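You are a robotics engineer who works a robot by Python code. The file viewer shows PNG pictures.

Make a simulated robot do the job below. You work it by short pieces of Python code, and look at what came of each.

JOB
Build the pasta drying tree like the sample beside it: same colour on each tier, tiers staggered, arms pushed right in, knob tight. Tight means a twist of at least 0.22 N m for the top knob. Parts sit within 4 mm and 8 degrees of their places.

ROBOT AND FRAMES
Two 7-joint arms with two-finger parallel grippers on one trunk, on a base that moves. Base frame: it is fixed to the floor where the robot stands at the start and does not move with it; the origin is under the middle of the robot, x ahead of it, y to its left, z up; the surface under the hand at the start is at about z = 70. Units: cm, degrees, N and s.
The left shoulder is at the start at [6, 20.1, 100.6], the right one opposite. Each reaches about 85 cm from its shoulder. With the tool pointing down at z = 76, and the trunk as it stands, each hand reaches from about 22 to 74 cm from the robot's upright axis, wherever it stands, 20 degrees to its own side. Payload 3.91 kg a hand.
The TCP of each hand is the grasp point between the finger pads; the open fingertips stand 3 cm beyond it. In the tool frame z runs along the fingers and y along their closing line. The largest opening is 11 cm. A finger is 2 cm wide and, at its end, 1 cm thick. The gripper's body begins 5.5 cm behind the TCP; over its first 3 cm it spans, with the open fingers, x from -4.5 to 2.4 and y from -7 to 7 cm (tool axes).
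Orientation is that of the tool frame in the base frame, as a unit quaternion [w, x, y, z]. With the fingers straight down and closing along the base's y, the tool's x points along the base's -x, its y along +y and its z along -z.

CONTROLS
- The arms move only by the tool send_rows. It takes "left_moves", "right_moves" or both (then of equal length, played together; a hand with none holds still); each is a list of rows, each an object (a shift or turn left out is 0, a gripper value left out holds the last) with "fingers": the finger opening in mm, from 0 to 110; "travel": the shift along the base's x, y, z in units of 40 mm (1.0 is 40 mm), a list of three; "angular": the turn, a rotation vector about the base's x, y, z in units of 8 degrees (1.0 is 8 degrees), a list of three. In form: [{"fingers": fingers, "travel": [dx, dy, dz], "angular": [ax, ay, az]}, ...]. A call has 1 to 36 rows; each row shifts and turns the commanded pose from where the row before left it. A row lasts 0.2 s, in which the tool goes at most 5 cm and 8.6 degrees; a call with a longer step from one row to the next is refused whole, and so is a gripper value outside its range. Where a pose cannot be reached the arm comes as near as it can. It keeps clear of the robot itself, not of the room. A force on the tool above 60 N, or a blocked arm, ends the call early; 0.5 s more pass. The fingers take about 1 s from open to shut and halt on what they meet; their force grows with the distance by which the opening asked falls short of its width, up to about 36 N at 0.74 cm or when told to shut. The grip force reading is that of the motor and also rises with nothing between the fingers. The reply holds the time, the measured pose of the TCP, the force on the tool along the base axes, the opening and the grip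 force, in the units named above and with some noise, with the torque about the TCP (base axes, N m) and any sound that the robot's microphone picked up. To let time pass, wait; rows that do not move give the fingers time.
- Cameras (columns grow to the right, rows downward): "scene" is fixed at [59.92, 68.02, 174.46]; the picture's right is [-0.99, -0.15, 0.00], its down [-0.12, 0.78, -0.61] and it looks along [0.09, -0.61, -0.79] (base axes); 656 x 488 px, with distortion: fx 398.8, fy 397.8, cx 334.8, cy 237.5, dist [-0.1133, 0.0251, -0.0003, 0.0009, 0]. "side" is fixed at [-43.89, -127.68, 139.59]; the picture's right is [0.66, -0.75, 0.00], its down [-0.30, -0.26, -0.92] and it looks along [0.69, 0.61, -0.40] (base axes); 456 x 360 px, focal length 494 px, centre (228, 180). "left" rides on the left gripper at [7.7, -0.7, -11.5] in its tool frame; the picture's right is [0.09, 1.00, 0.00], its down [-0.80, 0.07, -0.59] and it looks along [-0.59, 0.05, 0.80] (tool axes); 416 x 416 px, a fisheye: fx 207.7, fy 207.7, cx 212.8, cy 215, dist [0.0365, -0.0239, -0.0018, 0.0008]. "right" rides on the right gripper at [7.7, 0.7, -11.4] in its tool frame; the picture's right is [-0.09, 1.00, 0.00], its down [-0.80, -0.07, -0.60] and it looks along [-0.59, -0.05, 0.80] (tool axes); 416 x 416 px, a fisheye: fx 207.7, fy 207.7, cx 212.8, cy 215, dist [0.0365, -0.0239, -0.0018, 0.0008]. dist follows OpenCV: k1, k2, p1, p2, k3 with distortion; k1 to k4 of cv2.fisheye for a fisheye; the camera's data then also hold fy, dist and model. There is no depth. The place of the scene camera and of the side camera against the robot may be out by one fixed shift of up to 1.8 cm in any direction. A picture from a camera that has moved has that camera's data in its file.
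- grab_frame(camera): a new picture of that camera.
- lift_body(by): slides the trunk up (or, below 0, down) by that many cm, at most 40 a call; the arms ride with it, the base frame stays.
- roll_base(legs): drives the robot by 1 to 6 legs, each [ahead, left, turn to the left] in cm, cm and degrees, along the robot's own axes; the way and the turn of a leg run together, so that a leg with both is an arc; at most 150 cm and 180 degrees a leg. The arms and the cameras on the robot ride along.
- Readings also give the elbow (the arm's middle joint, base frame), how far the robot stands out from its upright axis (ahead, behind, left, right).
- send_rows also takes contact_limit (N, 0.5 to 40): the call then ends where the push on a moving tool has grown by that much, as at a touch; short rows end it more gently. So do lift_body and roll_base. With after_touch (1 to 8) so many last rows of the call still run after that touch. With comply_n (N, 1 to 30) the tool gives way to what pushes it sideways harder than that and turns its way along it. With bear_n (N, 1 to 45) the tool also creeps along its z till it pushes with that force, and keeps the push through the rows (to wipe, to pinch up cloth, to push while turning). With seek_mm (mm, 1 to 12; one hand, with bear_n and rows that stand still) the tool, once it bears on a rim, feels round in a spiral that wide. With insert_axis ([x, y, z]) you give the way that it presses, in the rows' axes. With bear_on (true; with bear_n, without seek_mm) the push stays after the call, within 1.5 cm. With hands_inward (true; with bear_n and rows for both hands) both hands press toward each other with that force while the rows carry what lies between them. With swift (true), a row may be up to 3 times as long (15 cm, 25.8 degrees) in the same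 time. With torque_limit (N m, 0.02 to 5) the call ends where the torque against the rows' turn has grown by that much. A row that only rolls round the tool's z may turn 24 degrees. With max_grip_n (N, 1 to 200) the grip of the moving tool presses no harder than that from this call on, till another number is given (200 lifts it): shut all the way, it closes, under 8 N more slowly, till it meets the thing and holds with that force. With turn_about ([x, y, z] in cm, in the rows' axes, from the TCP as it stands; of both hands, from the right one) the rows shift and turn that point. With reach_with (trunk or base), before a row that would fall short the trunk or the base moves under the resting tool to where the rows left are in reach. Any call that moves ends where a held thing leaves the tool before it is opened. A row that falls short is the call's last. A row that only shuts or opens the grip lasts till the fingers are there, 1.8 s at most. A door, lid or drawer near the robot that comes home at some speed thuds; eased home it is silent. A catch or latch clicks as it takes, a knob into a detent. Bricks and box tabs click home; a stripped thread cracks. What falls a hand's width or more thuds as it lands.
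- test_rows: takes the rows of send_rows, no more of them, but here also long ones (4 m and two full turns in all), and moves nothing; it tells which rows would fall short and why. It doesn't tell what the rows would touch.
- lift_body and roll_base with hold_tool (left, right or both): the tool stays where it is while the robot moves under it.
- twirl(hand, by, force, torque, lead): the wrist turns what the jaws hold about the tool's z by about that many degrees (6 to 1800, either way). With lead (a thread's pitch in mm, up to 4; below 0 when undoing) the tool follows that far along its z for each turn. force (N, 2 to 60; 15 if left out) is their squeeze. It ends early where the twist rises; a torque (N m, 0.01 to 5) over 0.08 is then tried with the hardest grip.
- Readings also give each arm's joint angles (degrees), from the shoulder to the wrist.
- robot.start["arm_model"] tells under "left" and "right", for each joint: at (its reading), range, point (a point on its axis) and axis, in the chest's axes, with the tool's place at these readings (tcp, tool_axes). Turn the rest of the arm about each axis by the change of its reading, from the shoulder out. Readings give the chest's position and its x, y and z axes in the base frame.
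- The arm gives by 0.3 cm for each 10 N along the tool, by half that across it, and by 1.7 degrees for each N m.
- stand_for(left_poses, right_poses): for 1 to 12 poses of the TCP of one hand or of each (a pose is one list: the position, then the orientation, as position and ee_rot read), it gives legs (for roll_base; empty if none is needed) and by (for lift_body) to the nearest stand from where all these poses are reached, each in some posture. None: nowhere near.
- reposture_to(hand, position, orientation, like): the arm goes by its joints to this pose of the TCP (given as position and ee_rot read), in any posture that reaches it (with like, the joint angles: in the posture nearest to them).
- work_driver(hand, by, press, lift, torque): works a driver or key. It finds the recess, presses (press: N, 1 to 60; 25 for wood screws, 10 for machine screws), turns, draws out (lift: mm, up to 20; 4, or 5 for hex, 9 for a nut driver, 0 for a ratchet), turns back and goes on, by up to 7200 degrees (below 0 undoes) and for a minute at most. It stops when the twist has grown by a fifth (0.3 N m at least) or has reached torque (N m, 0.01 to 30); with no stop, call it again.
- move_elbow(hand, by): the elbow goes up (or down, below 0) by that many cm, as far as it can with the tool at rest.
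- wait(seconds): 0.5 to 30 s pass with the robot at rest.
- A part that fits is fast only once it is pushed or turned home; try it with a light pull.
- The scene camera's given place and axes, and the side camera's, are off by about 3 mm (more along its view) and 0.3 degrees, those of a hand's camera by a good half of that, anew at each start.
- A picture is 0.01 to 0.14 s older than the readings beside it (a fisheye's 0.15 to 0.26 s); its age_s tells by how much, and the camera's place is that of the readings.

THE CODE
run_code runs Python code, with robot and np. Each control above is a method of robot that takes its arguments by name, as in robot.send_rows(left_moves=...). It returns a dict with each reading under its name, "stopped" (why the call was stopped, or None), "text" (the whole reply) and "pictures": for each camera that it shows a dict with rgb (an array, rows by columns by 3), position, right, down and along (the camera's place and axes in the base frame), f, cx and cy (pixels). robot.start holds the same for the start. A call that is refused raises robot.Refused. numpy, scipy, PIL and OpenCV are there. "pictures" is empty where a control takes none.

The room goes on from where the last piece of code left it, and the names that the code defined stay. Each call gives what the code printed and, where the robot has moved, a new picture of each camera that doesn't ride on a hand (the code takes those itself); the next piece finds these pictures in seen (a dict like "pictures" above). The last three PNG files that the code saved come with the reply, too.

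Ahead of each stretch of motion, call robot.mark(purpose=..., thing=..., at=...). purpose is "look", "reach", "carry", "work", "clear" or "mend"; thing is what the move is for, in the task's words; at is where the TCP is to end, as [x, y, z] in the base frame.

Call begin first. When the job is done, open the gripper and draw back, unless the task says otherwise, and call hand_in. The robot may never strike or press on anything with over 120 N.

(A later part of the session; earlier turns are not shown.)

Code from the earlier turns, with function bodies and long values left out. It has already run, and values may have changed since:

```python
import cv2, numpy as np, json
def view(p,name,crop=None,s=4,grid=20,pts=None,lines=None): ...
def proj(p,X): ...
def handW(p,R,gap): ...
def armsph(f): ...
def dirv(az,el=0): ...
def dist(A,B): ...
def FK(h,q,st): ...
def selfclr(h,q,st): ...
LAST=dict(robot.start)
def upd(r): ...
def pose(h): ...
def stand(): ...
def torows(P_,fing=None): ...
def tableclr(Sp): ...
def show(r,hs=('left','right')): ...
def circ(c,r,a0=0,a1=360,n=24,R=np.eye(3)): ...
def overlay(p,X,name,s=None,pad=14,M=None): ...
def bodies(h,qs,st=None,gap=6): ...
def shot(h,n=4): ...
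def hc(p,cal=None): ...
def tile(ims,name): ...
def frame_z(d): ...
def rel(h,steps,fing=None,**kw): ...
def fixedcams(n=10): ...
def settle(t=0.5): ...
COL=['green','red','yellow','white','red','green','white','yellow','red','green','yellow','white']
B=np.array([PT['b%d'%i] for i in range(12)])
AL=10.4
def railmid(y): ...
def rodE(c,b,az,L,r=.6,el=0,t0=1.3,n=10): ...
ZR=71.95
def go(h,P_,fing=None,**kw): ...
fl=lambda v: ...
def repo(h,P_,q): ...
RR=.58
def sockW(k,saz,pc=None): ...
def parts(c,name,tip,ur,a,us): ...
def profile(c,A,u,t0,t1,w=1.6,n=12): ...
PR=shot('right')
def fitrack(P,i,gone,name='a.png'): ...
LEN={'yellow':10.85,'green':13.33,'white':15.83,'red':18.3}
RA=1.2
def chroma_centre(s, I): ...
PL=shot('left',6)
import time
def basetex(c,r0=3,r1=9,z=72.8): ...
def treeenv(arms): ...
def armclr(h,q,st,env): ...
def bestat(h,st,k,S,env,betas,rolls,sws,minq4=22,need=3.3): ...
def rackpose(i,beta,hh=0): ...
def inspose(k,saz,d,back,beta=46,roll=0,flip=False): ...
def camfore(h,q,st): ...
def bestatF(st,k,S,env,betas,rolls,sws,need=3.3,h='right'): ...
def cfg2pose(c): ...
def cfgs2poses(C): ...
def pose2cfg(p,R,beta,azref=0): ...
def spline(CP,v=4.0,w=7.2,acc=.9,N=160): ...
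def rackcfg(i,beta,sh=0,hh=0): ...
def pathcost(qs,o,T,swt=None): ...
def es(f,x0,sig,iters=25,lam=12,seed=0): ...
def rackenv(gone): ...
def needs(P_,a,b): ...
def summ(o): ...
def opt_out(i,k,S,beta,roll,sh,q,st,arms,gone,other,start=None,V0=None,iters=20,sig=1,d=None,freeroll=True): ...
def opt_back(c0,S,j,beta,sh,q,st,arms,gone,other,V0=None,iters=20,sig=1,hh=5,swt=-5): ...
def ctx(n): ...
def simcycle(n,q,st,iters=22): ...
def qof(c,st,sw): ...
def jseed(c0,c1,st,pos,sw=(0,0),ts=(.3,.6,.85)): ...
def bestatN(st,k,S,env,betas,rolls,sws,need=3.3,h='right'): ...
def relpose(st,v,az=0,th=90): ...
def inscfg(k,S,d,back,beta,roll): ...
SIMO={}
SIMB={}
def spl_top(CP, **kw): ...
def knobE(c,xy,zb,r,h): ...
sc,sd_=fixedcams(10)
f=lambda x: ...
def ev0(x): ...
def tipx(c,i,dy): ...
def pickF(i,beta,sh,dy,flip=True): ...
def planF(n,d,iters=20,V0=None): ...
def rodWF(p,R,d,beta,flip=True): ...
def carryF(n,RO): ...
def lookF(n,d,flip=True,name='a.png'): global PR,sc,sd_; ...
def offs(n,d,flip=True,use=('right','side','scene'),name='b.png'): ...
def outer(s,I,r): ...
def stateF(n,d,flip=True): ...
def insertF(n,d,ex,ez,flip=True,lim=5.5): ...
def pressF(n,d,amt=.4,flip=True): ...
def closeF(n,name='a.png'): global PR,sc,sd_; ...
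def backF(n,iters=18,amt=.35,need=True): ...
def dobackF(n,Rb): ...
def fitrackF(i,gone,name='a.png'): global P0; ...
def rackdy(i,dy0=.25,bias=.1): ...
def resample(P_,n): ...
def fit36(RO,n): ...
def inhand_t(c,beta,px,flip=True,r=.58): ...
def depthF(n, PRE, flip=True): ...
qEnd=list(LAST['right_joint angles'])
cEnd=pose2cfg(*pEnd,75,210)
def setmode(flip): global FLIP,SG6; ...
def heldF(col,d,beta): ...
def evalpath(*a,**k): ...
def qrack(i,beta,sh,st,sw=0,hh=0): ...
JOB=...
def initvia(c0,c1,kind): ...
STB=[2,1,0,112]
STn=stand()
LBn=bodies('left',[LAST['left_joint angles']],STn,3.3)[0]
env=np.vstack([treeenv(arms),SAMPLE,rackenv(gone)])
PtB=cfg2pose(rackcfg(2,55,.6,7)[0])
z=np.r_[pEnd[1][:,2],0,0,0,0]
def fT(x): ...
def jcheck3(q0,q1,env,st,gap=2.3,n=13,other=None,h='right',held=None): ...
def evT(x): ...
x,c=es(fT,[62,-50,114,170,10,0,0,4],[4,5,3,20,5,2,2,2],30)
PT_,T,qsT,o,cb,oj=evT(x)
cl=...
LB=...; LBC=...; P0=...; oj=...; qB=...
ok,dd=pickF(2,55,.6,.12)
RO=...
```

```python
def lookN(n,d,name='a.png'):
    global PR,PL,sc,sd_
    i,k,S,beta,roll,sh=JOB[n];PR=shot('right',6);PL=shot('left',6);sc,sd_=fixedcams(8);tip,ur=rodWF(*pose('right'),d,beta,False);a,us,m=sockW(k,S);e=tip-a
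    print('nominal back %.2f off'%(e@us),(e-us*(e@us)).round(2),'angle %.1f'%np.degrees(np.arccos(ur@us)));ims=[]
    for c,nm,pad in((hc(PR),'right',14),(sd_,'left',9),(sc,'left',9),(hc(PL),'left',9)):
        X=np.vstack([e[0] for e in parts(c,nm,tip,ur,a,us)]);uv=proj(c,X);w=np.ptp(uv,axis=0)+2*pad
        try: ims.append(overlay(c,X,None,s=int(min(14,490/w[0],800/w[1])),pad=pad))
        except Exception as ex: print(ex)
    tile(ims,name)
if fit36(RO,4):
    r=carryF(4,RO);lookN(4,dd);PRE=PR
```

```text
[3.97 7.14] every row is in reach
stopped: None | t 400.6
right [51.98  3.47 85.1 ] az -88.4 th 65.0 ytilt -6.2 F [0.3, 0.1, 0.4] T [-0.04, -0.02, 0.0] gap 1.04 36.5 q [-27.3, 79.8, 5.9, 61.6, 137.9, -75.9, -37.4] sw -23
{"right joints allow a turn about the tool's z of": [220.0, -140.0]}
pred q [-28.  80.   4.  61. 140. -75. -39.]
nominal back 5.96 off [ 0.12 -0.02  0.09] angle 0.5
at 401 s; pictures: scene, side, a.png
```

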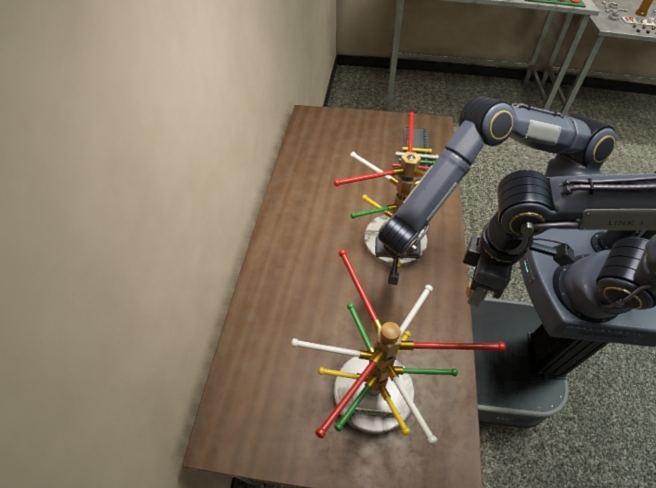

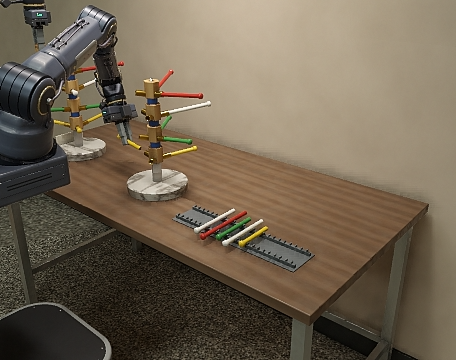

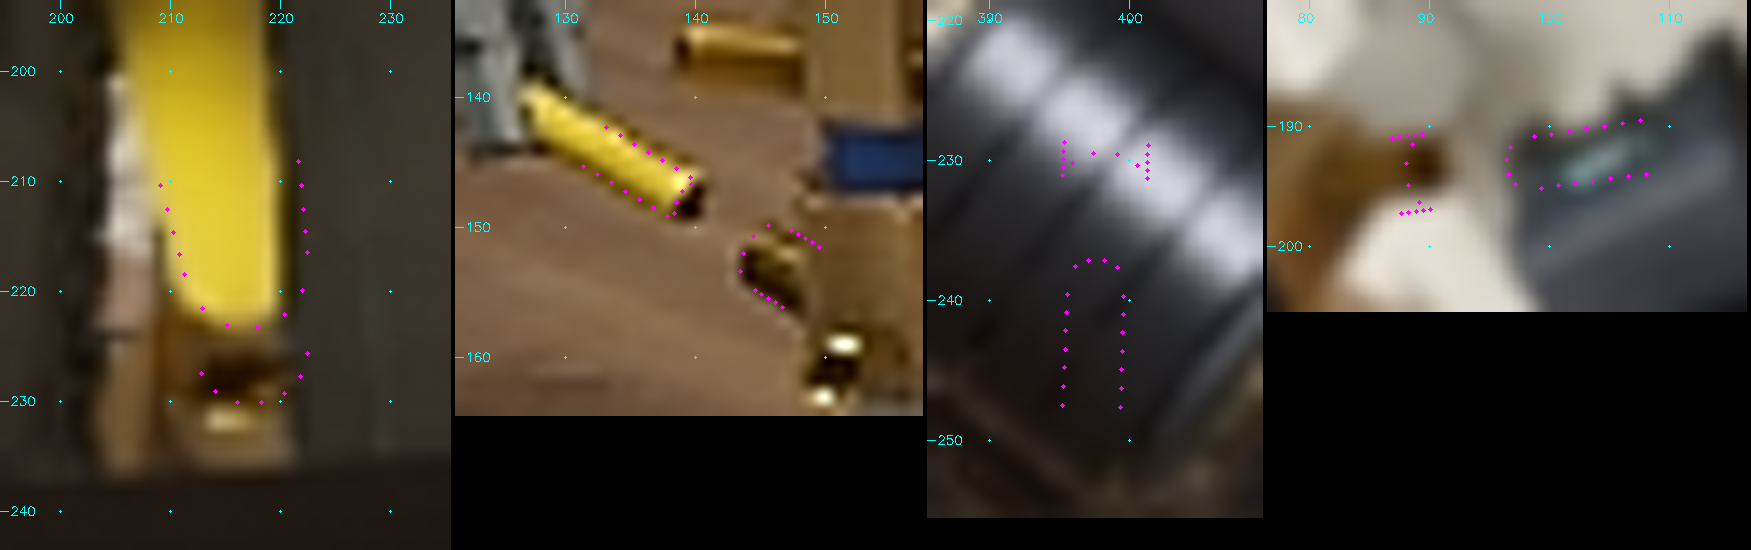

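```python
def closeN(n,name='a.png'):
    global PR,sc,sd_
    i,k,S,beta,roll,sh=JOB[n];a,us,m=sockW(k,S);PR=shot('right',4);sc,sd_=fixedcams(6);X=[m,a+(LEN[COL[i]]+.45)*us];ims=[view(PR,None,(180,170,250,245),7,10)]
    for c in(sd_,sc):
        uv=proj(c,X);lo=uv.min(0)-18;hi=uv.max(0)+18;ims.append(view(c,None,(*lo,*hi),int(min(10,650/(hi[0]-lo[0]))),10,pts=uv))
    tile(ims,name)
b0,F0=insertF(4,dd,.12,-.12,flip=False)
if b0<.7: print(pressF(4,dd,.4,False))
closeN(4)
```

```text
stopped: stopped in row 10 (right hand): the force on the tool changed by as much as was asked; the commanded pose now lies on the row's line, as far along as the tool got | t 403.7
right [51.91  0.23 84.4 ] az -88.4 th 64.9 ytilt -6.2 F [-0.9, -0.8, 0.2] T [-0.09, -0.01, -0.01] gap 1.04 35.7 q [-24.4, 77.2, 5.2, 67.4, 135.9, -72.3, -37.0] sw -23
{"right joints allow a turn about the tool's z of": [220.0, -140.0], 'stopped in row 10 (right hand)': "the force on the tool changed by as much as was asked; the commanded pose now lies on the row's line, as far along as the tool got"}
back 2.63 side -0.03 up 0.01 | F along -0.7 side 0.9 up 0.3
at 404 s; pictures: scene, side, a.png
```

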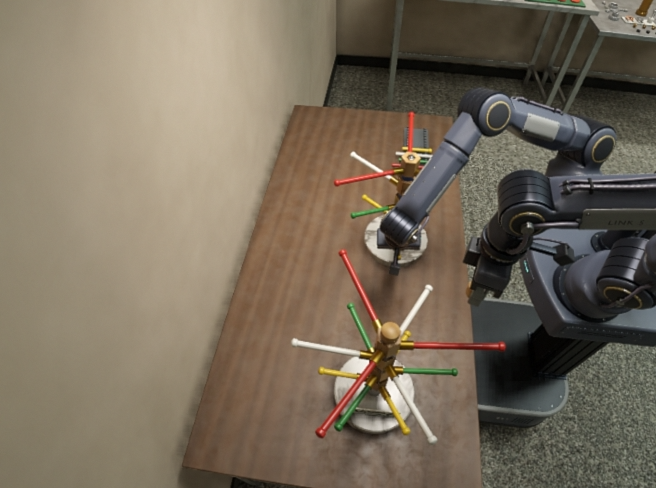

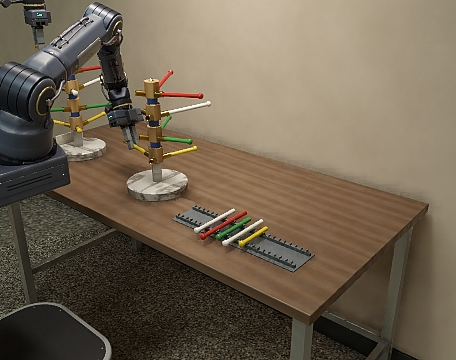

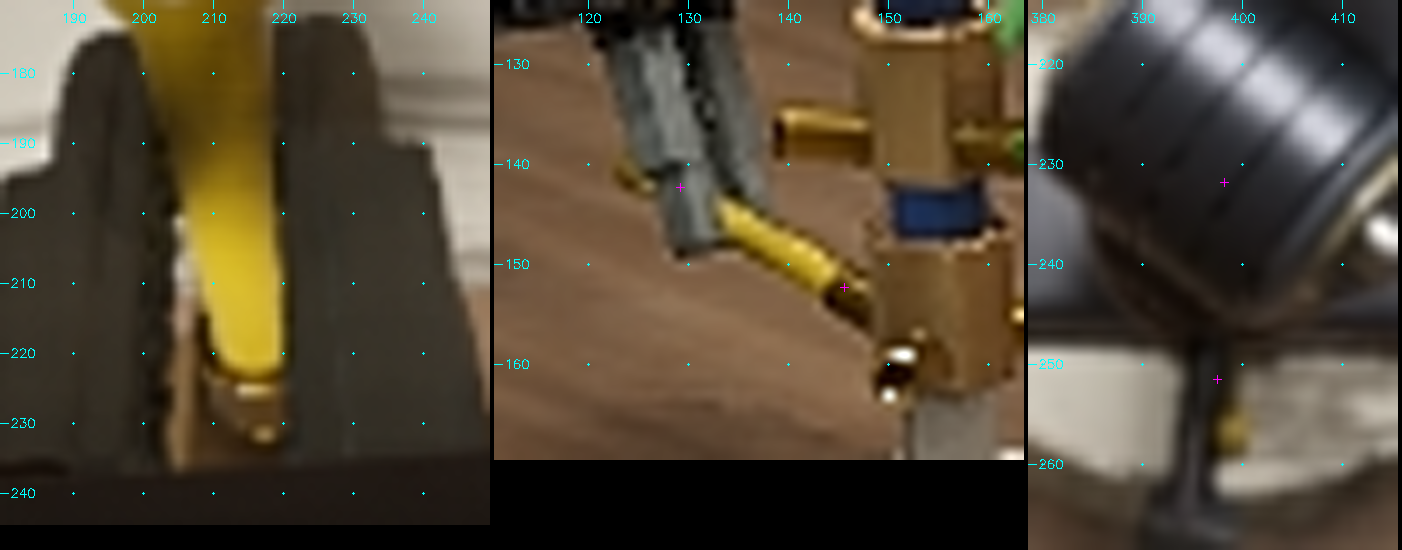

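```python
PR=shot('right',16);sc,sd_=fixedcams(20);tip,ur=rodWF(*pose('right'),dd,55,False);a,us,m=sockW(0,90.3)
im=view(PR,None,(200,205,230,238),24,10);im=np.clip(255*(im/255.)**.6,0,255).astype(np.uint8)
im0=view(PRE,None,(200,205,230,238),24,10);im0=np.clip(255*(im0/255.)**.6,0,255).astype(np.uint8)
tile([im0,im,view(sd_,None,(132,140,156,162),20,10)],'a.png');print(LAST['right_wrist_force'],LAST['right_ft_torque'])
```

```text
[-0.9, -0.8, 0.2] [-0.09, -0.01, -0.01]
at 404 s; pictures: a.png
```

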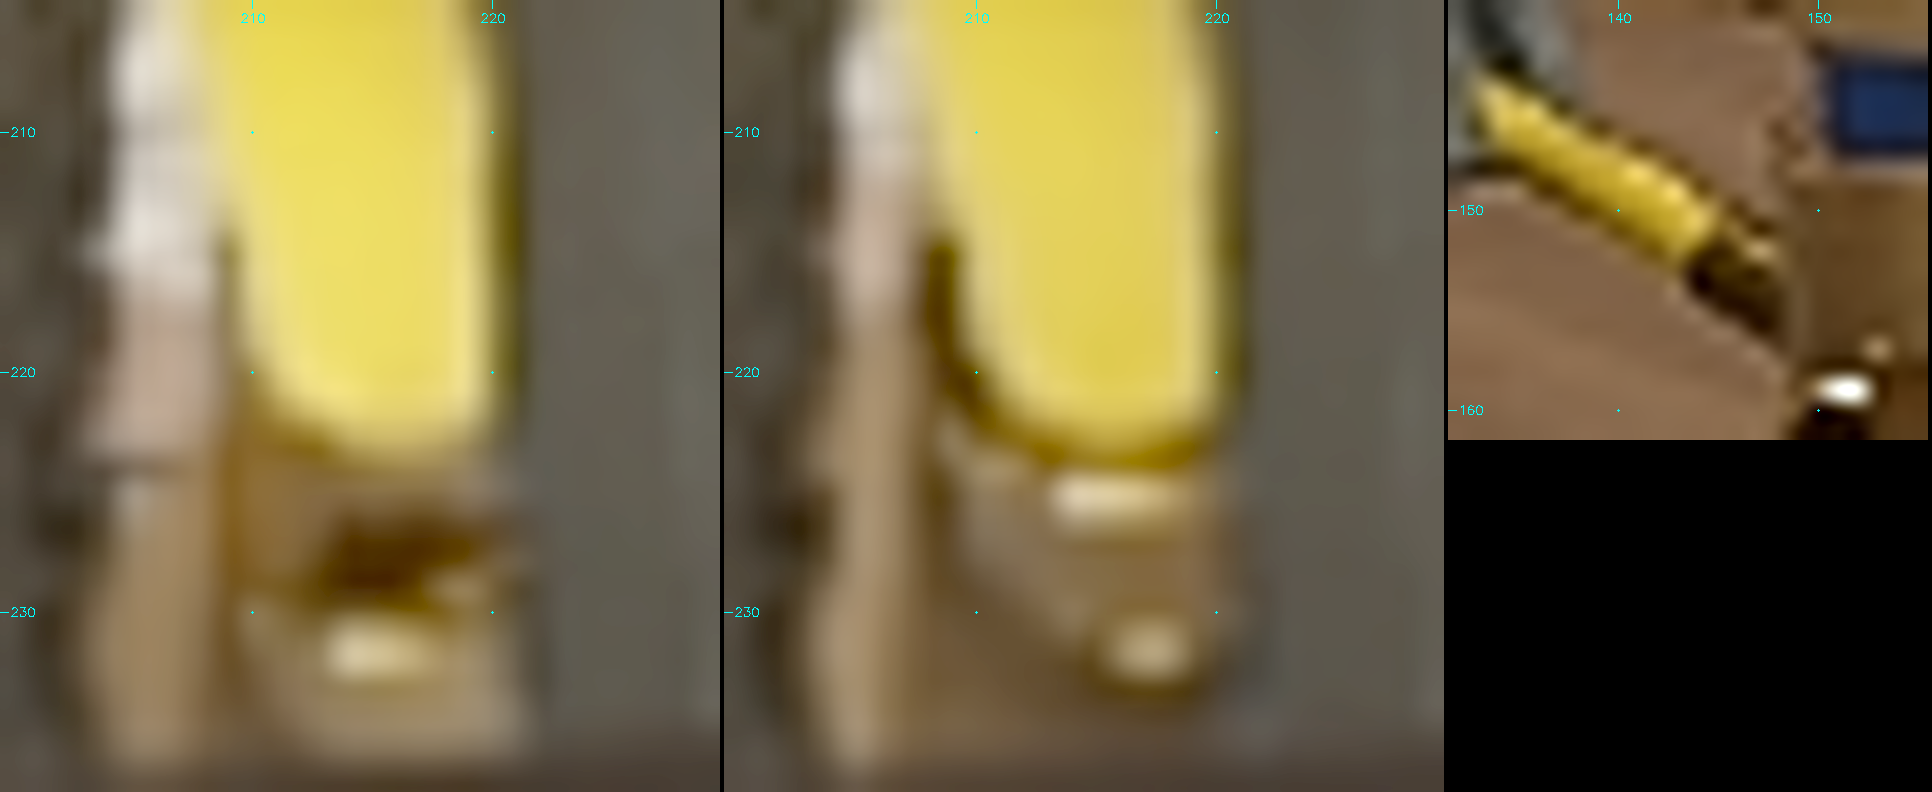

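```python
robot.mark(purpose='work',thing='yellow arm',at=fl(pose('right')[0]-us*2.4))
r=upd(robot.send_rows(right_moves=[{}]*4,bear_n=8,seek_mm=3,insert_axis=fl(-us)));show(r,['right']);print(r['text'][-500:]);stateF(4,dd,False);closeN(4)
```

```text
stopped: None | t 422.6
right [51.69 -2.18 84.14] az -88.0 th 66.7 ytilt -4.0 F [0.5, 8.1, -3.5] T [0.49, -0.04, 0.04] gap 1.05 35.4 q [-20.7, 73.7, 6.6, 74.3, 131.4, -67.1, -34.6] sw -25
{'left_mean force': [0.01, -0.07, -0.21], 'right_mean force': [-0.32, 6.63, 1.86], "right joints allow a turn about the tool's z of": [220.0, -140.0], 'the right tool went since the first touch': [-0.13, -0.11, 0.09]}
05
right_gripper_force: 35.4
right_joint angles: [-20.7, 73.7, 6.6, 74.3, 131.4, -67.1, -34.6]
right_elbow: [38.38, -11.52, 124.55]
right joints allow a turn about the tool's z of: [220.0, -140.0]
the right tool went since the first touch: [-0.13, -0.11, 0.09]
trunk travel left (down, up): [-56.1, 2.9]
robot x, y, heading: [1.83, 0.7, 0.2]
stands out: [56.1, 28.7, 37.3, 29.0]
chest position: [2.31, 1.07, 111.69]
chest axes: [[1.0, -0.0002, -0.0021], [0.0002, 1.0, -0.0016], [0.0021, 0.0016, 1.0]]
back 0.27 side 0.07 up -0.07 | F along 7.3 side -0.5 up -4.9
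at 423 s; pictures: scene, side, a.png
```

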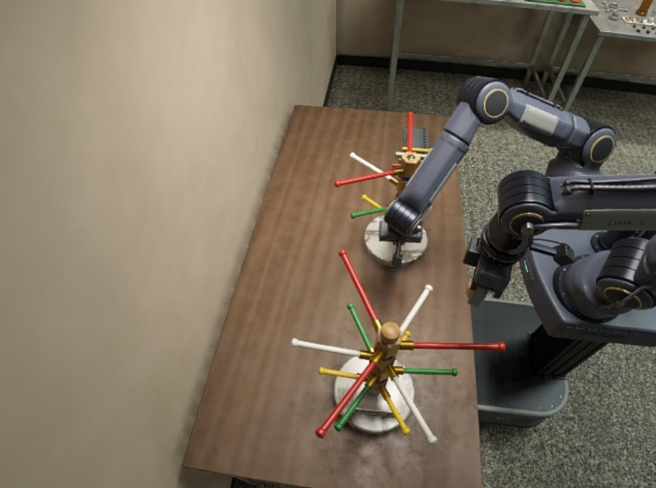

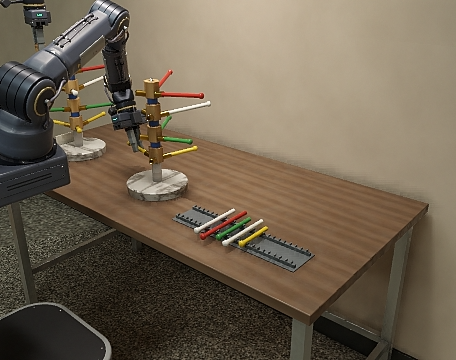

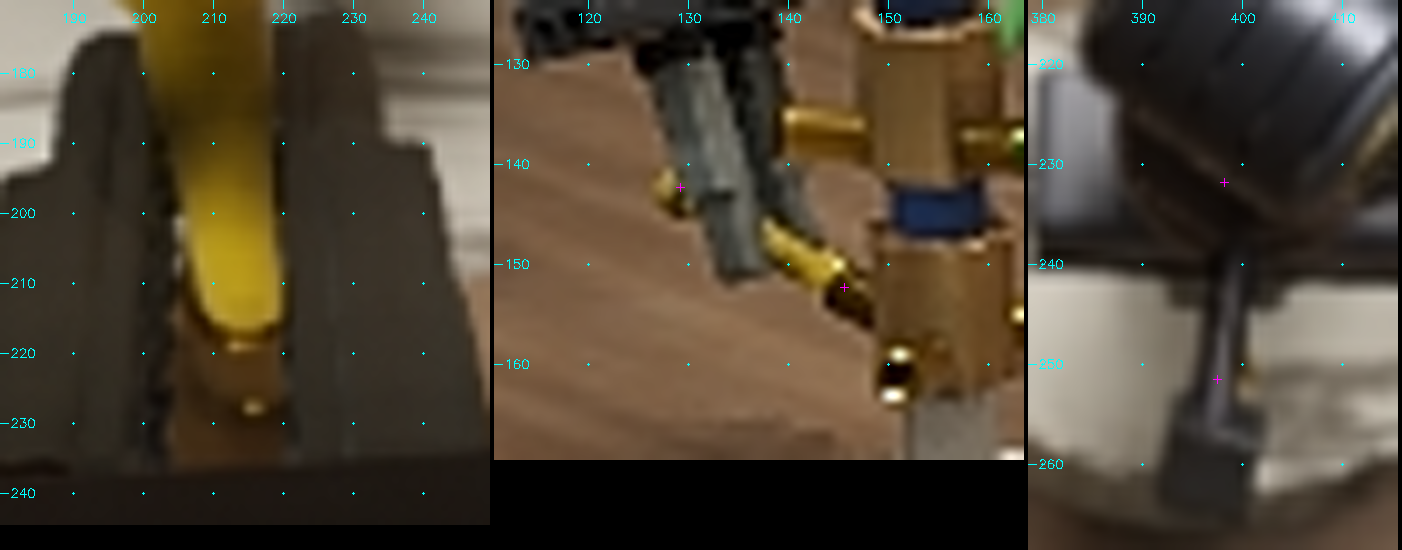

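```python
def backN(n,iters=18,amt=.35):
    i,k,S,beta,roll,sh=JOB[n];j=JOB[n+1];arms,gone=ctx(n+1);c0=pose2cfg(*pose('right'),beta,S-180)
    Rb=opt_back(c0,S,j[0],j[3],j[5],LAST['right_joint angles'],stand(),arms,gone,LB,V0=SIMB[n]['V'],iters=iters,sig=.8,swt=-12)
    print('cost %.1f T %.1f'%(Rb['cost'],Rb['T']),summ(Rb['o']));print(np.array([p for p,R in Rb['P']])[::3].round().tolist())
    rows=torows(Rb['P']);u=dirv(S,AL)
    for r_ in rows[:2]: r_['travel']=fl(np.array(r_['travel'])+u*amt/8)
    Rb['rows']=rows;t=robot.test_rows(right_moves=rows[:36])['text'];print(t);m=Rb['o'][:,:9].min(0)
    Rb['ok']=t.startswith('every row') and len(rows)<=36 and m[0]>4.8 and m[1]>-.7 and m[2]>3 and m[3]>5 and m[4]>17;return Rb
r=rel('right',[[0,0,-.1,-.5,0,0],[0,0,-.1,-.4,0,0],[0,0,0],[0,0,0]]);stateF(4,dd,False)
RB=backN(4,20)
```

```text
stopped: None | t 423.4
right [51.83 -2.19 84.04] az -87.9 th 66.1 ytilt -4.8 F [1.3, 9.3, -2.7] T [0.4, -0.01, 0.05] gap 1.05 35.8 q [-20.6, 74.2, 6.8, 73.3, 131.7, -68.3, -35.4] sw -25
{'left_mean force': [0.43, -0.16, -0.56], 'right_mean force': [0.94, 9.35, -2.14], "right joints allow a turn about the tool's z of": [220.0, -140.0]}
back 0.22 side -0.05 up -0.09 | F along 8.7 side -1.3 up -4.3
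cost 25.8 T 22.0 ({'arm': 6.6, 'hand+': -0.4, 'self': 6.4, 'other': 12.6, 'q6': 34.6, 'lim': 10.1, 'cam': 4.4, 'q2': 27.2, 'q4': 72.7}, 'sw', [-25.0, -11.0], 'err 0.00')
[[52.0, -2.0, 84.0], [51.0, -1.0, 88.0], [45.0, -3.0, 95.0], [39.0, -9.0, 99.0], [38.0, -18.0, 97.0], [40.0, -28.0, 91.0], [42.0, -38.0, 85.0], [44.0, -43.0, 80.0]]
every row is in reach
at 423 s; pictures: scene, side
```

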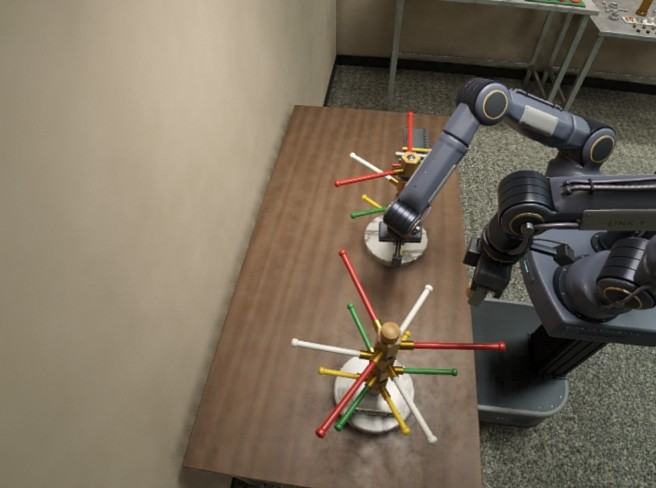

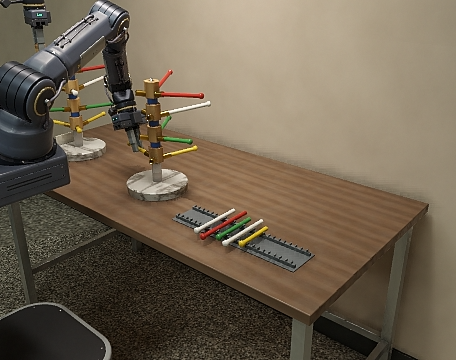

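```python
def releaseN(n,RB):
    SIMB[n]=RB;robot.mark(purpose='clear',thing=COL[JOB[n][0]]+' arm',at=fl(RB['P'][3][0]))
    r=upd(robot.send_rows(right_moves=[{'fingers':23}]));show(r,['right'])
    Rb=backN(n,4,0)
    if not Rb['ok']: print('NOT OK');return False
    j=JOB[n+1];robot.mark(purpose='reach',thing=COL[j[0]]+' arm',at=fl(cfg2pose(rackcfg(j[0],j[3],j[5])[0])[0]))
    r=upd(robot.send_rows(right_moves=Rb['rows']));show(r,['right']);print('pred',Rb['qs'][-1].round(),Rb['P'][-1][0].round(2));settle();return r['stopped'] is None
def rackdyN(i,dy0=.1):
    global P0
    P0=shot('right');c=hc(P0);u=dirv(RA);A=np.array([B[i][0],B[i][1]+dy0,ZR]);t=railmid(B[i][1])-B[i][0]
    s,I,n1=profile(c,A,u,t-1.8,t+1.5,1.3);cs,rr=chroma_centre(s,I) if COL[i] in('green','red') else outer(s,I,RR)
    dy=dy0+cs/n1[1];print('rack dy (camera) %.2f r %.2f'%(dy,rr));A[1]=B[i][1]+dy
    overlay(c,rodE(c,A,RA,LEN[COL[i]],RR)[0],'a.png',s=4,pad=45);return dy+.05
if releaseN(4,RB):
    dy=rackdyN(3)
    if abs(dy-.17)<.2:
        ok,dd=pickF(3,46,.3,dy)
        if ok: RO=planF(5,dd,25);print(len(RO['P'])-1)
```

```text
stopped: None | t 425.1
right [51.85 -2.14 84.15] az -87.7 th 66.4 ytilt -5.1 F [0.8, 0.5, 0.1] T [-0.01, 0.02, -0.01] gap 2.25 0.0 q [-20.6, 74.2, 7.0, 73.1, 131.7, -68.5, -35.6] sw -25
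{'left_mean force': [0.02, 0.01, -0.01], 'right_mean force': [-0.09, 0.01, -0.32], "right joints allow a turn about the tool's z of": [220.0, -140.0]}
cost 25.3 T 22.0 ({'arm': 6.6, 'hand+': -0.3, 'self': 6.4, 'other': 12.6, 'q6': 34.8, 'lim': 10.1, 'cam': 4.4, 'q2': 27.3, 'q4': 72.5}, 'sw', [-25.0, -11.0], 'err 0.00')
[[52.0, -2.0, 84.0], [51.0, -1.0, 88.0], [45.0, -3.0, 95.0], [39.0, -9.0, 99.0], [38.0, -18.0, 97.0], [40.0, -28.0, 91.0], [42.0, -38.0, 85.0], [44.0, -43.0, 80.0]]
every row is in reach
stopped: None | t 430.6
right [ 43.75 -44.03  78.19] az 0.6 th 44.6 ytilt 0.2 F [-0.7, 1.0, 0.2] T [-0.01, 0.03, 0.01] gap 2.25 0.1 q [51.1, 52.9, -4.9, 109.3, -51.6, -38.3, -4.9] sw -9
{"right joints allow a turn about the tool's z of": [360.0, -240.0]}
pred [ 52.  52.  -2. 109. -51. -35.  -7.] [ 43.71 -43.57  78.35]
rack dy (camera) 0.08 r 0.68
stopped: None | t 433.3
right [ 43.79 -43.47  73.4 ] az 1.1 th 45.9 ytilt 0.2 F [-0.4, 0.5, -0.5] T [0.01, 0.01, -0.01] gap 1.09 36.3 q [51.0, 61.1, -5.7, 103.9, -49.7, -39.4, -7.4] sw -8
{'left_mean force': [0.1, -0.02, -0.39], 'right_mean force': [0.29, 0.07, 0.09], "right joints allow a turn about the tool's z of": [360.0, -230.0]}
d 8.52 miss [ 0.08 -0.03  0.05]
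cost 25.5 T 24.3 roll 12 ({'arm': 9.0, 'hand+': 0.1, 'self': 7.8, 'other': 6.0, 'q6': 37.3, 'lim': 9.9, 'cam': 4.4, 'q2': 28.7, 'q4': 45.0}, 'sw', [-8.0, -23.0], 'err 0.00')
[[44.0, -43.0, 73.0], [44.0, -43.0, 78.0], [43.0, -39.0, 87.0], [41.0, -32.0, 93.0], [37.0, -21.0, 97.0], [37.0, -10.0, 99.0], [43.0, -1.0, 100.0], [49.0, 6.0, 100.0], [52.0, 6.0, 99.0]]
every row is in reach
25
at 433 s; pictures: scene, side, a.png
```

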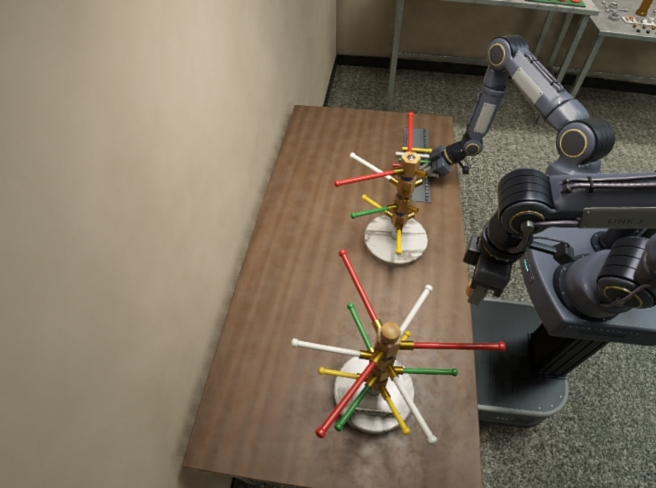

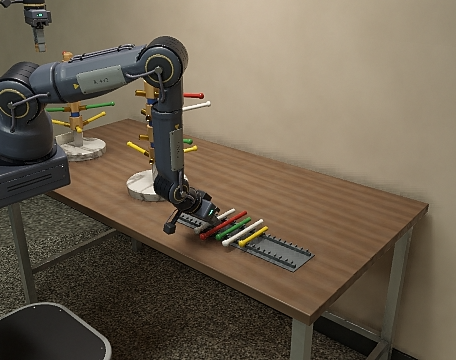

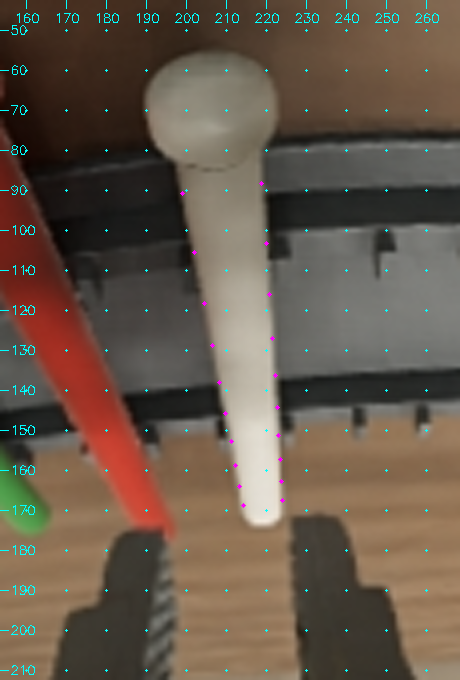

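```python
def zoomR(n,d,name='b.png'):
    i,k,S,beta,roll,sh=JOB[n];c=hc(PR);tip,ur=rodWF(*pose('right'),d,beta,False);a,us,m=sockW(k,S);uv=proj(c,[m])[0];crop=(200,int(uv[1])-22,232,int(uv[1])+12)
    im=view(PR,None,crop,22,10,lines=[proj(c,circ(m,r_,0,359,25,frame_z(us))[0]) for r_ in(.885,)]+[proj(c,circ(tip,.58,0,359,25,frame_z(ur))[0])]);im0=view(PR,None,crop,22,10)
    g=lambda z:np.clip(255*(z/255.)**.65,0,255).astype(np.uint8);tile([g(im0),g(im)],name)
if fit36(RO,5):
    r=carryF(5,RO);lookN(5,dd);zoomR(5,dd);PRE=PR;tot=offs(5,dd,False,use=('side',),name='c.png')
```

```text
[3.89 7.  ] every row is in reach
stopped: None | t 439.3
right [52.    5.86 99.19] az -87.3 th 56.7 ytilt -12.3 F [-0.1, 0.4, -0.5] T [0.01, 0.01, 0.0] gap 1.09 36.1 q [-33.2, 75.3, 10.2, 48.0, 137.8, -103.8, -46.8] sw -26
{"right joints allow a turn about the tool's z of": [230.0, -130.0]}
pred q [ -34.   76.    8.   47.  139. -103.  -48.]
nominal back 6.09 off [-0.    0.02 -0.1 ] angle 0.1
side dir (side,up) [ 0.56 -0.83] rod -0.24 sock -0.11
nominal [ 0.  -0.1] total offset (side,up) [-0.05 -0.03]
at 440 s; pictures: scene, side, a.png, b.png, c.png
```

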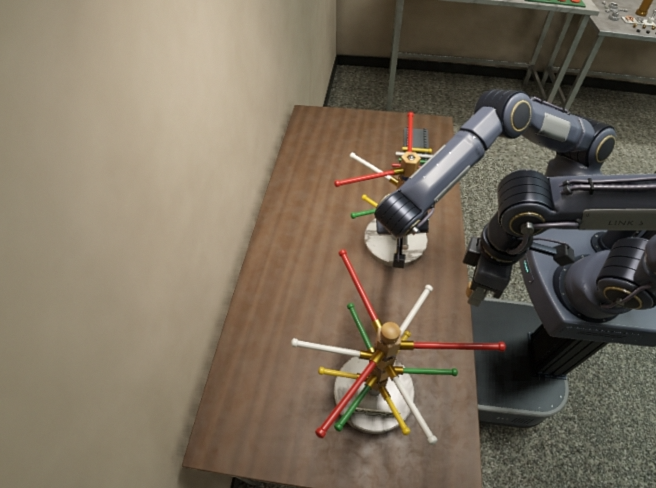

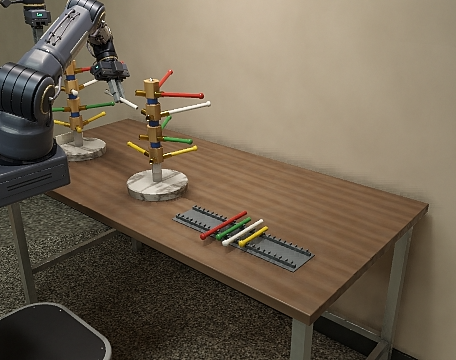

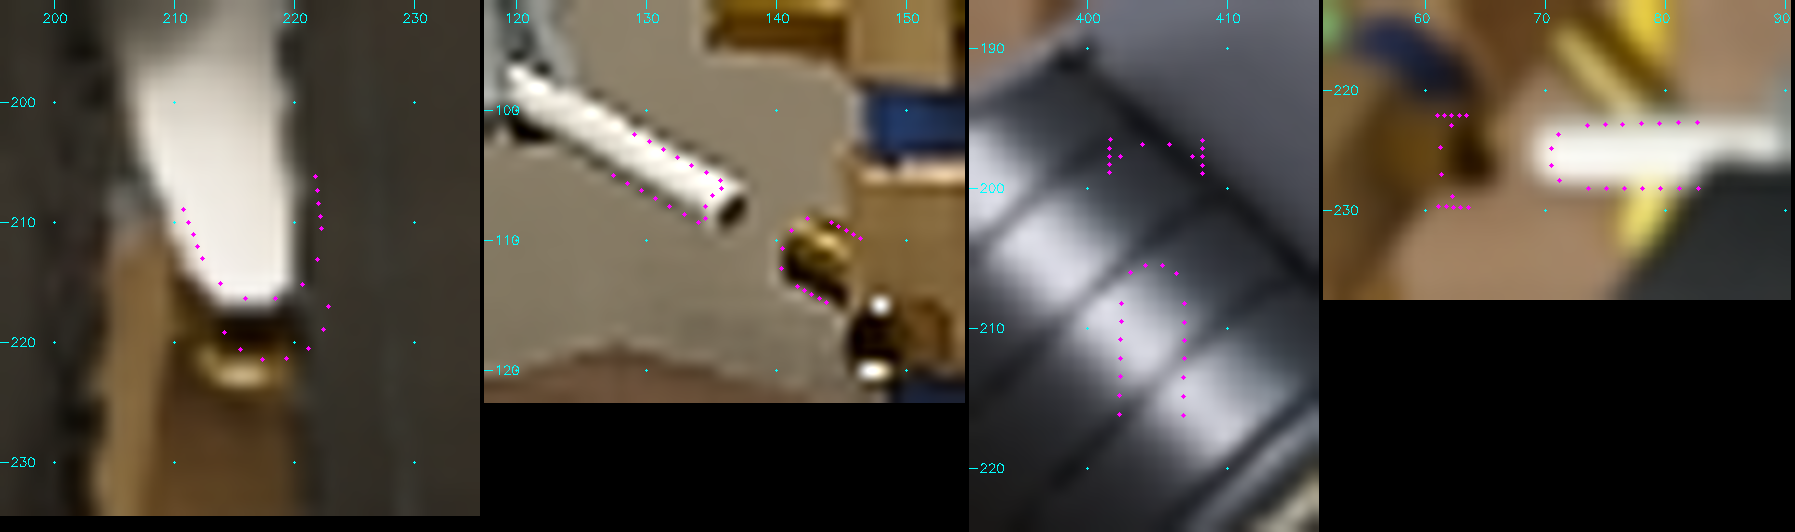

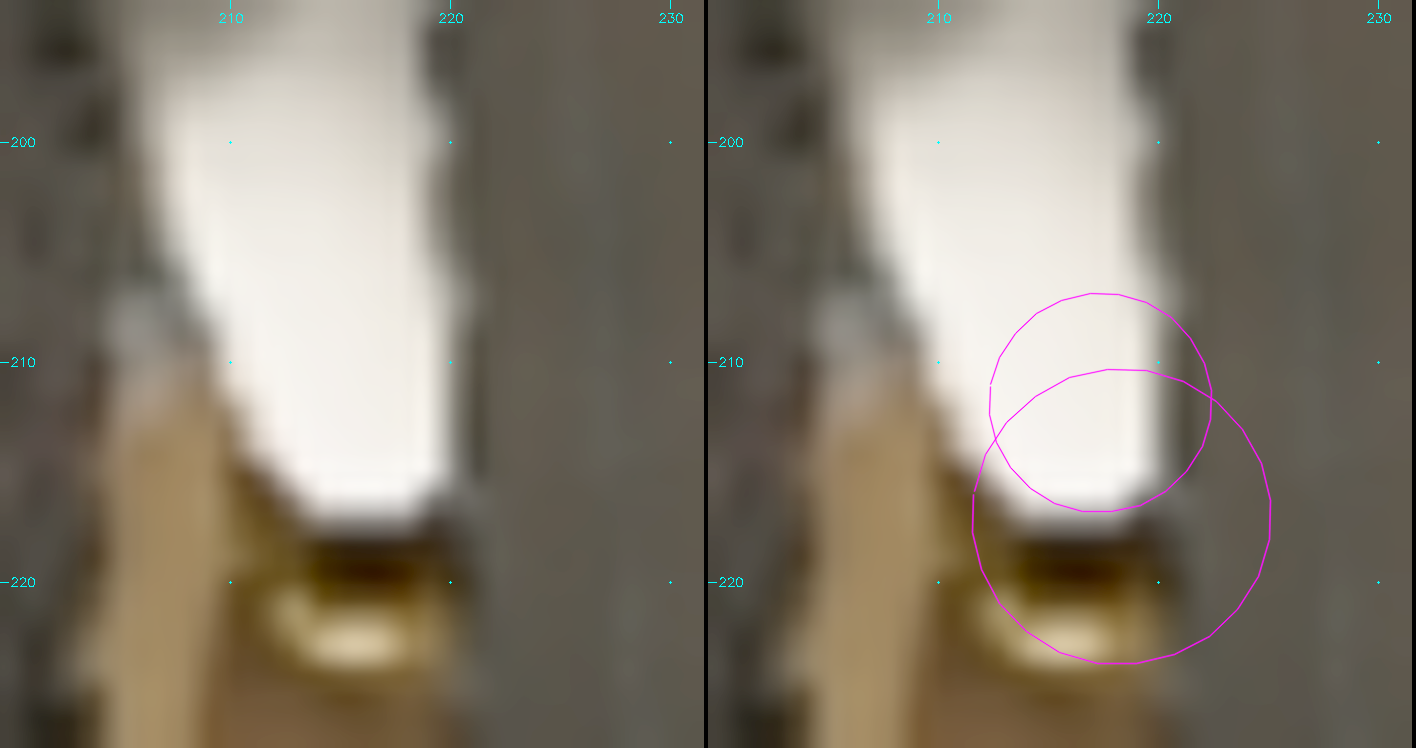

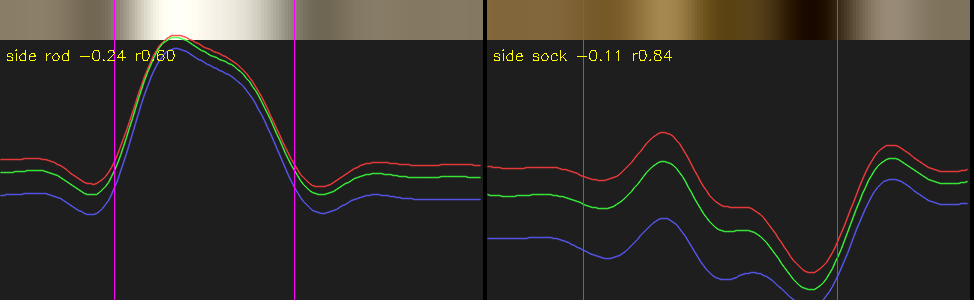

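```python
dd+=.15
b0,F0=insertF(5,dd,.07,.04,flip=False,lim=6)
if b0<.7: print(pressF(5,dd,.35,False))
closeN(5)
```

```text
stopped: stopped in row 18 (right hand): the force on the tool changed by as much as was asked; the commanded pose now lies on the row's line, as far along as the tool got | t 443.9
right [51.88  0.37 98.43] az -87.0 th 57.0 ytilt -12.3 F [0.9, 1.6, -0.8] T [0.07, -0.02, 0.01] gap 1.09 36.1 q [-28.7, 68.5, 8.6, 61.0, 137.1, -96.5, -46.6] sw -25
{"right joints allow a turn about the tool's z of": [230.0, -130.0], 'stopped in row 18 (right hand)': "the force on the tool changed by as much as was asked; the commanded pose now lies on the row's line, as far along as the tool got"}
back 0.41 side 0.10 up 0.09 | F along 1.4 side -0.9 up -1.1
stopped: None | t 444.7
right [51.89  0.35 98.45] az -87.1 th 57.0 ytilt -12.1 F [1.1, 7.2, -0.3] T [0.16, -0.03, 0.14] gap 1.09 36.3 q [-28.6, 68.3, 8.6, 61.2, 137.1, -96.3, -46.3] sw -25
{'left_mean force': [-0.3, 0.18, 0.24], 'right_mean force': [1.12, 6.88, -0.35], "right joints allow a turn about the tool's z of": [230.0, -130.0]}
back 0.40 side 0.10 up 0.11 | F along 7.0 side -1.1 up -1.6
(np.float64(0.39864086372200586), np.float64(7.021796832778343))
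at 445 s; pictures: scene, side, a.png
```

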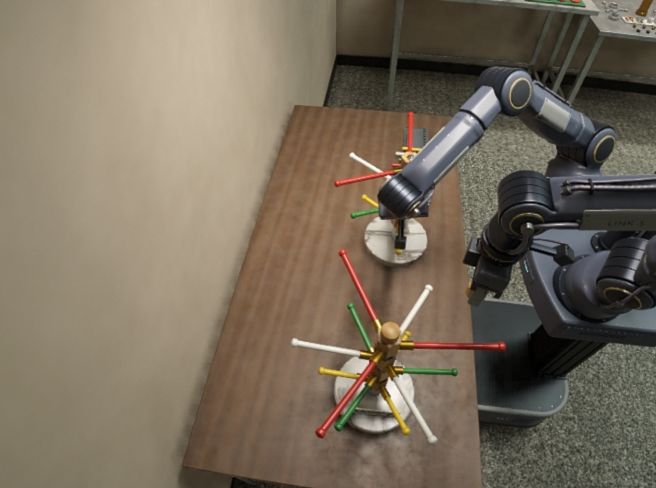

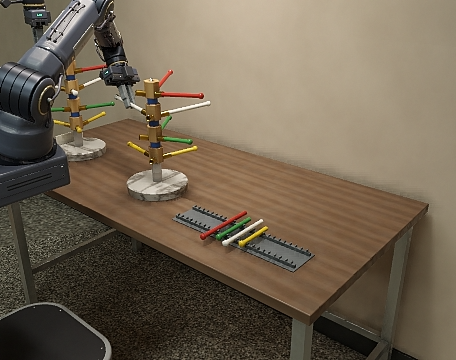

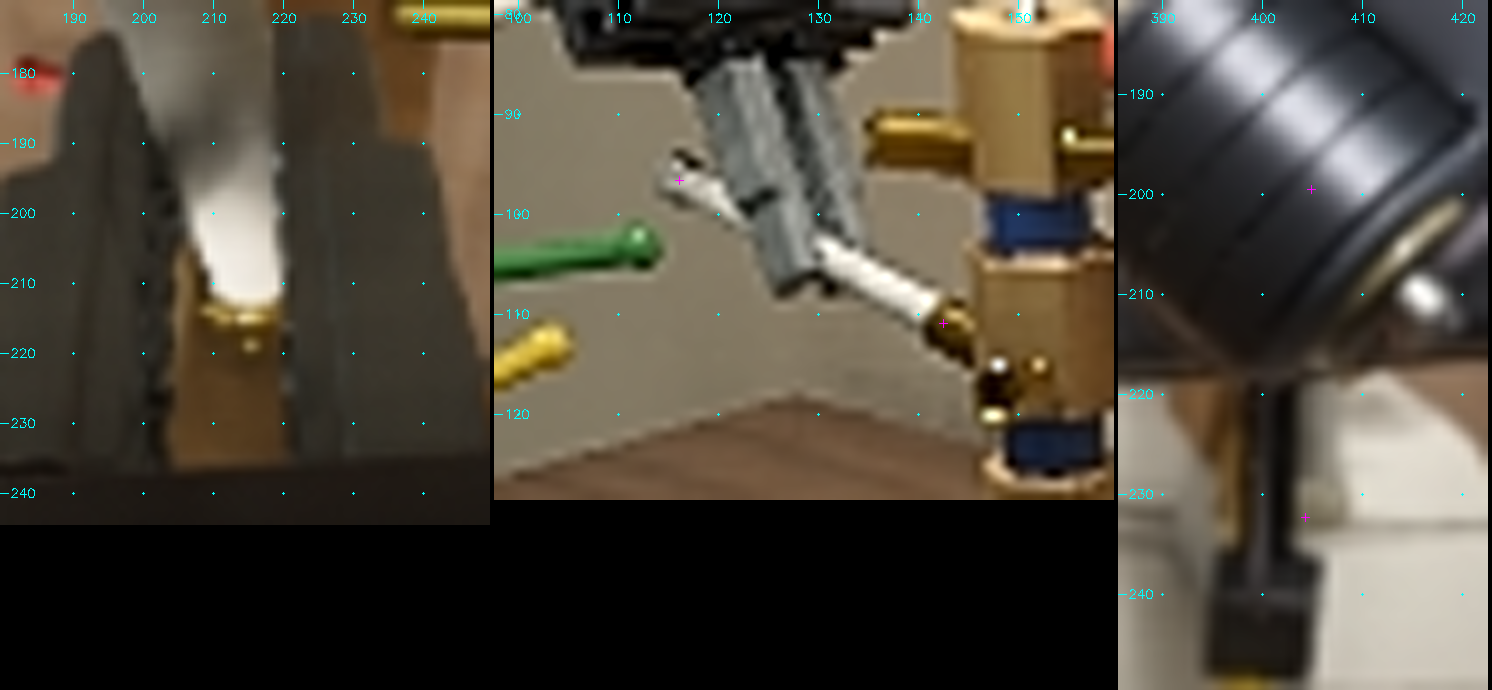

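```python
RB=backN(5,20)
if RB['ok'] and releaseN(5,RB):
    dy=rackdyN(5)
    if abs(dy-.17)<.2:
        ok,dd=pickF(5,58,.3,dy)
        if ok: RO=planF(6,dd,30);print(len(RO['P'])-1,RO['o'][:,2].round(1))
```

```text
cost 39.5 T 24.3 ({'arm': 11.1, 'hand+': -0.5, 'self': 9.9, 'other': 7.2, 'q6': -2.2, 'lim': 13.9, 'cam': 4.4, 'q2': 16.8, 'q4': 57.3}, 'sw', [-25.0, -34.0], 'err 0.00')
[[52.0, 0.0, 98.0], [52.0, 2.0, 102.0], [47.0, -1.0, 108.0], [40.0, -9.0, 109.0], [38.0, -19.0, 103.0], [40.0, -28.0, 96.0], [43.0, -37.0, 89.0], [44.0, -46.0, 83.0], [44.0, -50.0, 79.0]]
every row is in reach
at 445 s; pictures: scene, side
```

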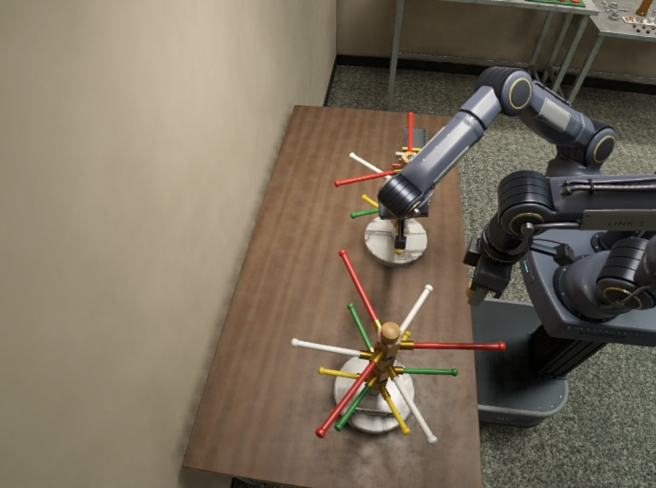

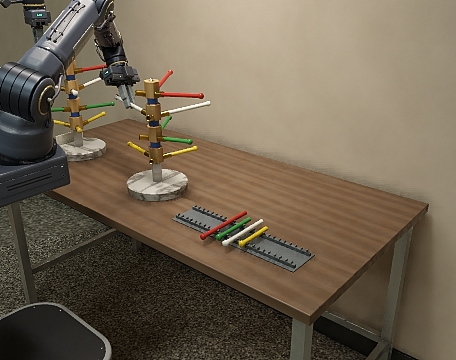

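```python
st=stand();arms,gone=ctx(6);t0=time.time();CAND={}
for beta in(48,53):
    V=SIMO[6]['V'].copy();V[:,6]=beta
    Ro=opt_out(5,1,150.3,beta,10,.3,qrack(5,beta,.3,st,-5),st,arms,gone,LB,V0=V,iters=25);CAND[beta]=Ro
    print(beta,'%.1f T %.1f roll %.0f'%(Ro['cost'],Ro['T'],Ro['roll']),summ(Ro['o']),Ro['o'][-8:,2].round(1),time.time()-t0)
```

```text
48 25.7 T 20.3 roll 8 ({'arm': 12.1, 'hand+': 0.0, 'self': 2.5, 'other': 9.5, 'q6': 31.9, 'lim': 10.3, 'cam': 4.3, 'q2': 29.5, 'q4': 92.6}, 'sw', [-5.0, -16.0], 'err 0.00') [5.3 4.  3.1 2.5 2.5 2.7 4.1 5.7] 13.922486066818237
53 21.7 T 20.5 roll 4 ({'arm': 10.6, 'hand+': 0.1, 'self': 3.9, 'other': 10.5, 'q6': 26.5, 'lim': 10.1, 'cam': 4.3, 'q2': 29.9, 'q4': 92.3}, 'sw', [-5.0, -18.0], 'err 0.01') [6.4 5.1 4.3 3.9 4.  4.1 5.3 6.8] 26.700939655303955
at 445 s; pictures: none, as the robot has not moved
```

```python
JOB[6]=(5,1,150.3,53,4,.3);SIMO[6]=CAND[53]
RB=backN(5,30)
if RB['ok'] and releaseN(5,RB):
    dy=rackdyN(5)
    if abs(dy-.17)<.2:
        ok,dd=pickF(5,53,.3,dy)
        if ok: RO=planF(6,dd,20);print(len(RO['P'])-1,RO['o'][:,2].round(1))
```

```text
cost 29.5 T 25.0 ({'arm': 11.1, 'hand+': -0.5, 'self': 8.9, 'other': 6.6, 'q6': 22.0, 'lim': 10.8, 'cam': 4.3, 'q2': 28.6, 'q4': 57.8}, 'sw', [-25.0, -11.0], 'err 0.00')
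[[52.0, 0.0, 98.0], [52.0, 2.0, 102.0], [47.0, -1.0, 108.0], [41.0, -9.0, 109.0], [39.0, -18.0, 104.0], [40.0, -28.0, 97.0], [42.0, -37.0, 91.0], [43.0, -46.0, 85.0], [44.0, -50.0, 80.0]]
every row is in reach
stopped: None | t 446.4
right [51.93  0.28 98.52] az -87.2 th 57.0 ytilt -12.5 F [-0.3, -0.4, -0.2] T [0.01, -0.01, -0.03] gap 2.26 0.1 q [-28.6, 68.5, 8.6, 60.7, 137.1, -96.7, -46.6] sw -25
{'left_mean force': [-0.03, -0.22, -0.21], 'right_mean force': [-0.32, 0.76, -0.34], "right joints allow a turn about the tool's z of": [230.0, -130.0]}
cost 29.2 T 25.0 ({'arm': 11.0, 'hand+': -0.4, 'self': 9.0, 'other': 6.7, 'q6': 21.4, 'lim': 11.0, 'cam': 4.3, 'q2': 28.5, 'q4': 56.7}, 'sw', [-25.0, -11.0], 'err 0.00')
[[52.0, 0.0, 99.0], [52.0, 2.0, 102.0], [47.0, -1.0, 108.0], [41.0, -9.0, 109.0], [39.0, -18.0, 104.0], [40.0, -28.0, 97.0], [42.0, -37.0, 91.0], [43.0, -46.0, 85.0], [44.0, -50.0, 80.0]]
every row is in reach
stopped: None | t 452.6
right [ 43.91 -50.48  78.14] az 1.3 th 52.8 ytilt 0.2 F [0.2, 0.4, -0.3] T [-0.04, -0.02, -0.02] gap 2.26 0.1 q [55.2, 50.6, -2.0, 97.8, -78.2, -23.0, 20.8] sw -10
{"right joints allow a turn about the tool's z of": [360.0, -250.0]}
pred [ 56.  50.  -1.  98. -79. -22.  21.] [ 44.04 -50.41  78.51]
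rack dy (camera) 0.22 r 0.48
stopped: None | t 455.3
right [ 44.08 -50.26  73.63] az 1.3 th 52.8 ytilt 0.2 F [0.0, 0.2, 0.7] T [0.04, 0.02, 0.0] gap 1.02 36.4 q [55.4, 58.2, -2.8, 93.2, -72.1, -24.6, 14.1] sw -10
{'left_mean force': [0.04, 0.08, -0.06], 'right_mean force': [-0.22, 0.08, 0.2], "right joints allow a turn about the tool's z of": [360.0, -240.0]}
d 7.41 miss [ 0.04 -0.12  0.12]
cost 21.0 T 20.0 roll 4 ({'arm': 10.6, 'hand+': 0.3, 'self': 4.0, 'other': 10.5, 'q6': 23.6, 'lim': 10.2, 'cam': 4.3, 'q2': 29.1, 'q4': 93.2}, 'sw', [-10.0, -23.0], 'err 0.00')
[[44.0, -50.0, 74.0], [44.0, -50.0, 78.0], [41.0, -43.0, 84.0], [39.0, -33.0, 88.0], [39.0, -22.0, 91.0], [36.0, -11.0, 94.0], [36.0, -4.0, 93.0], [38.0, -4.0, 92.0]]
every row is in reach
21 [24.5 24.4 23.9 23.  21.5 19.4 16.7 12.2  8.4  6.2  5.1  4.9  5.4  6.6  7.2  7.   6.2  5.   4.4  4.   4.   4.3  5.5  6.9]
at 455 s; pictures: scene, side, a.png
```

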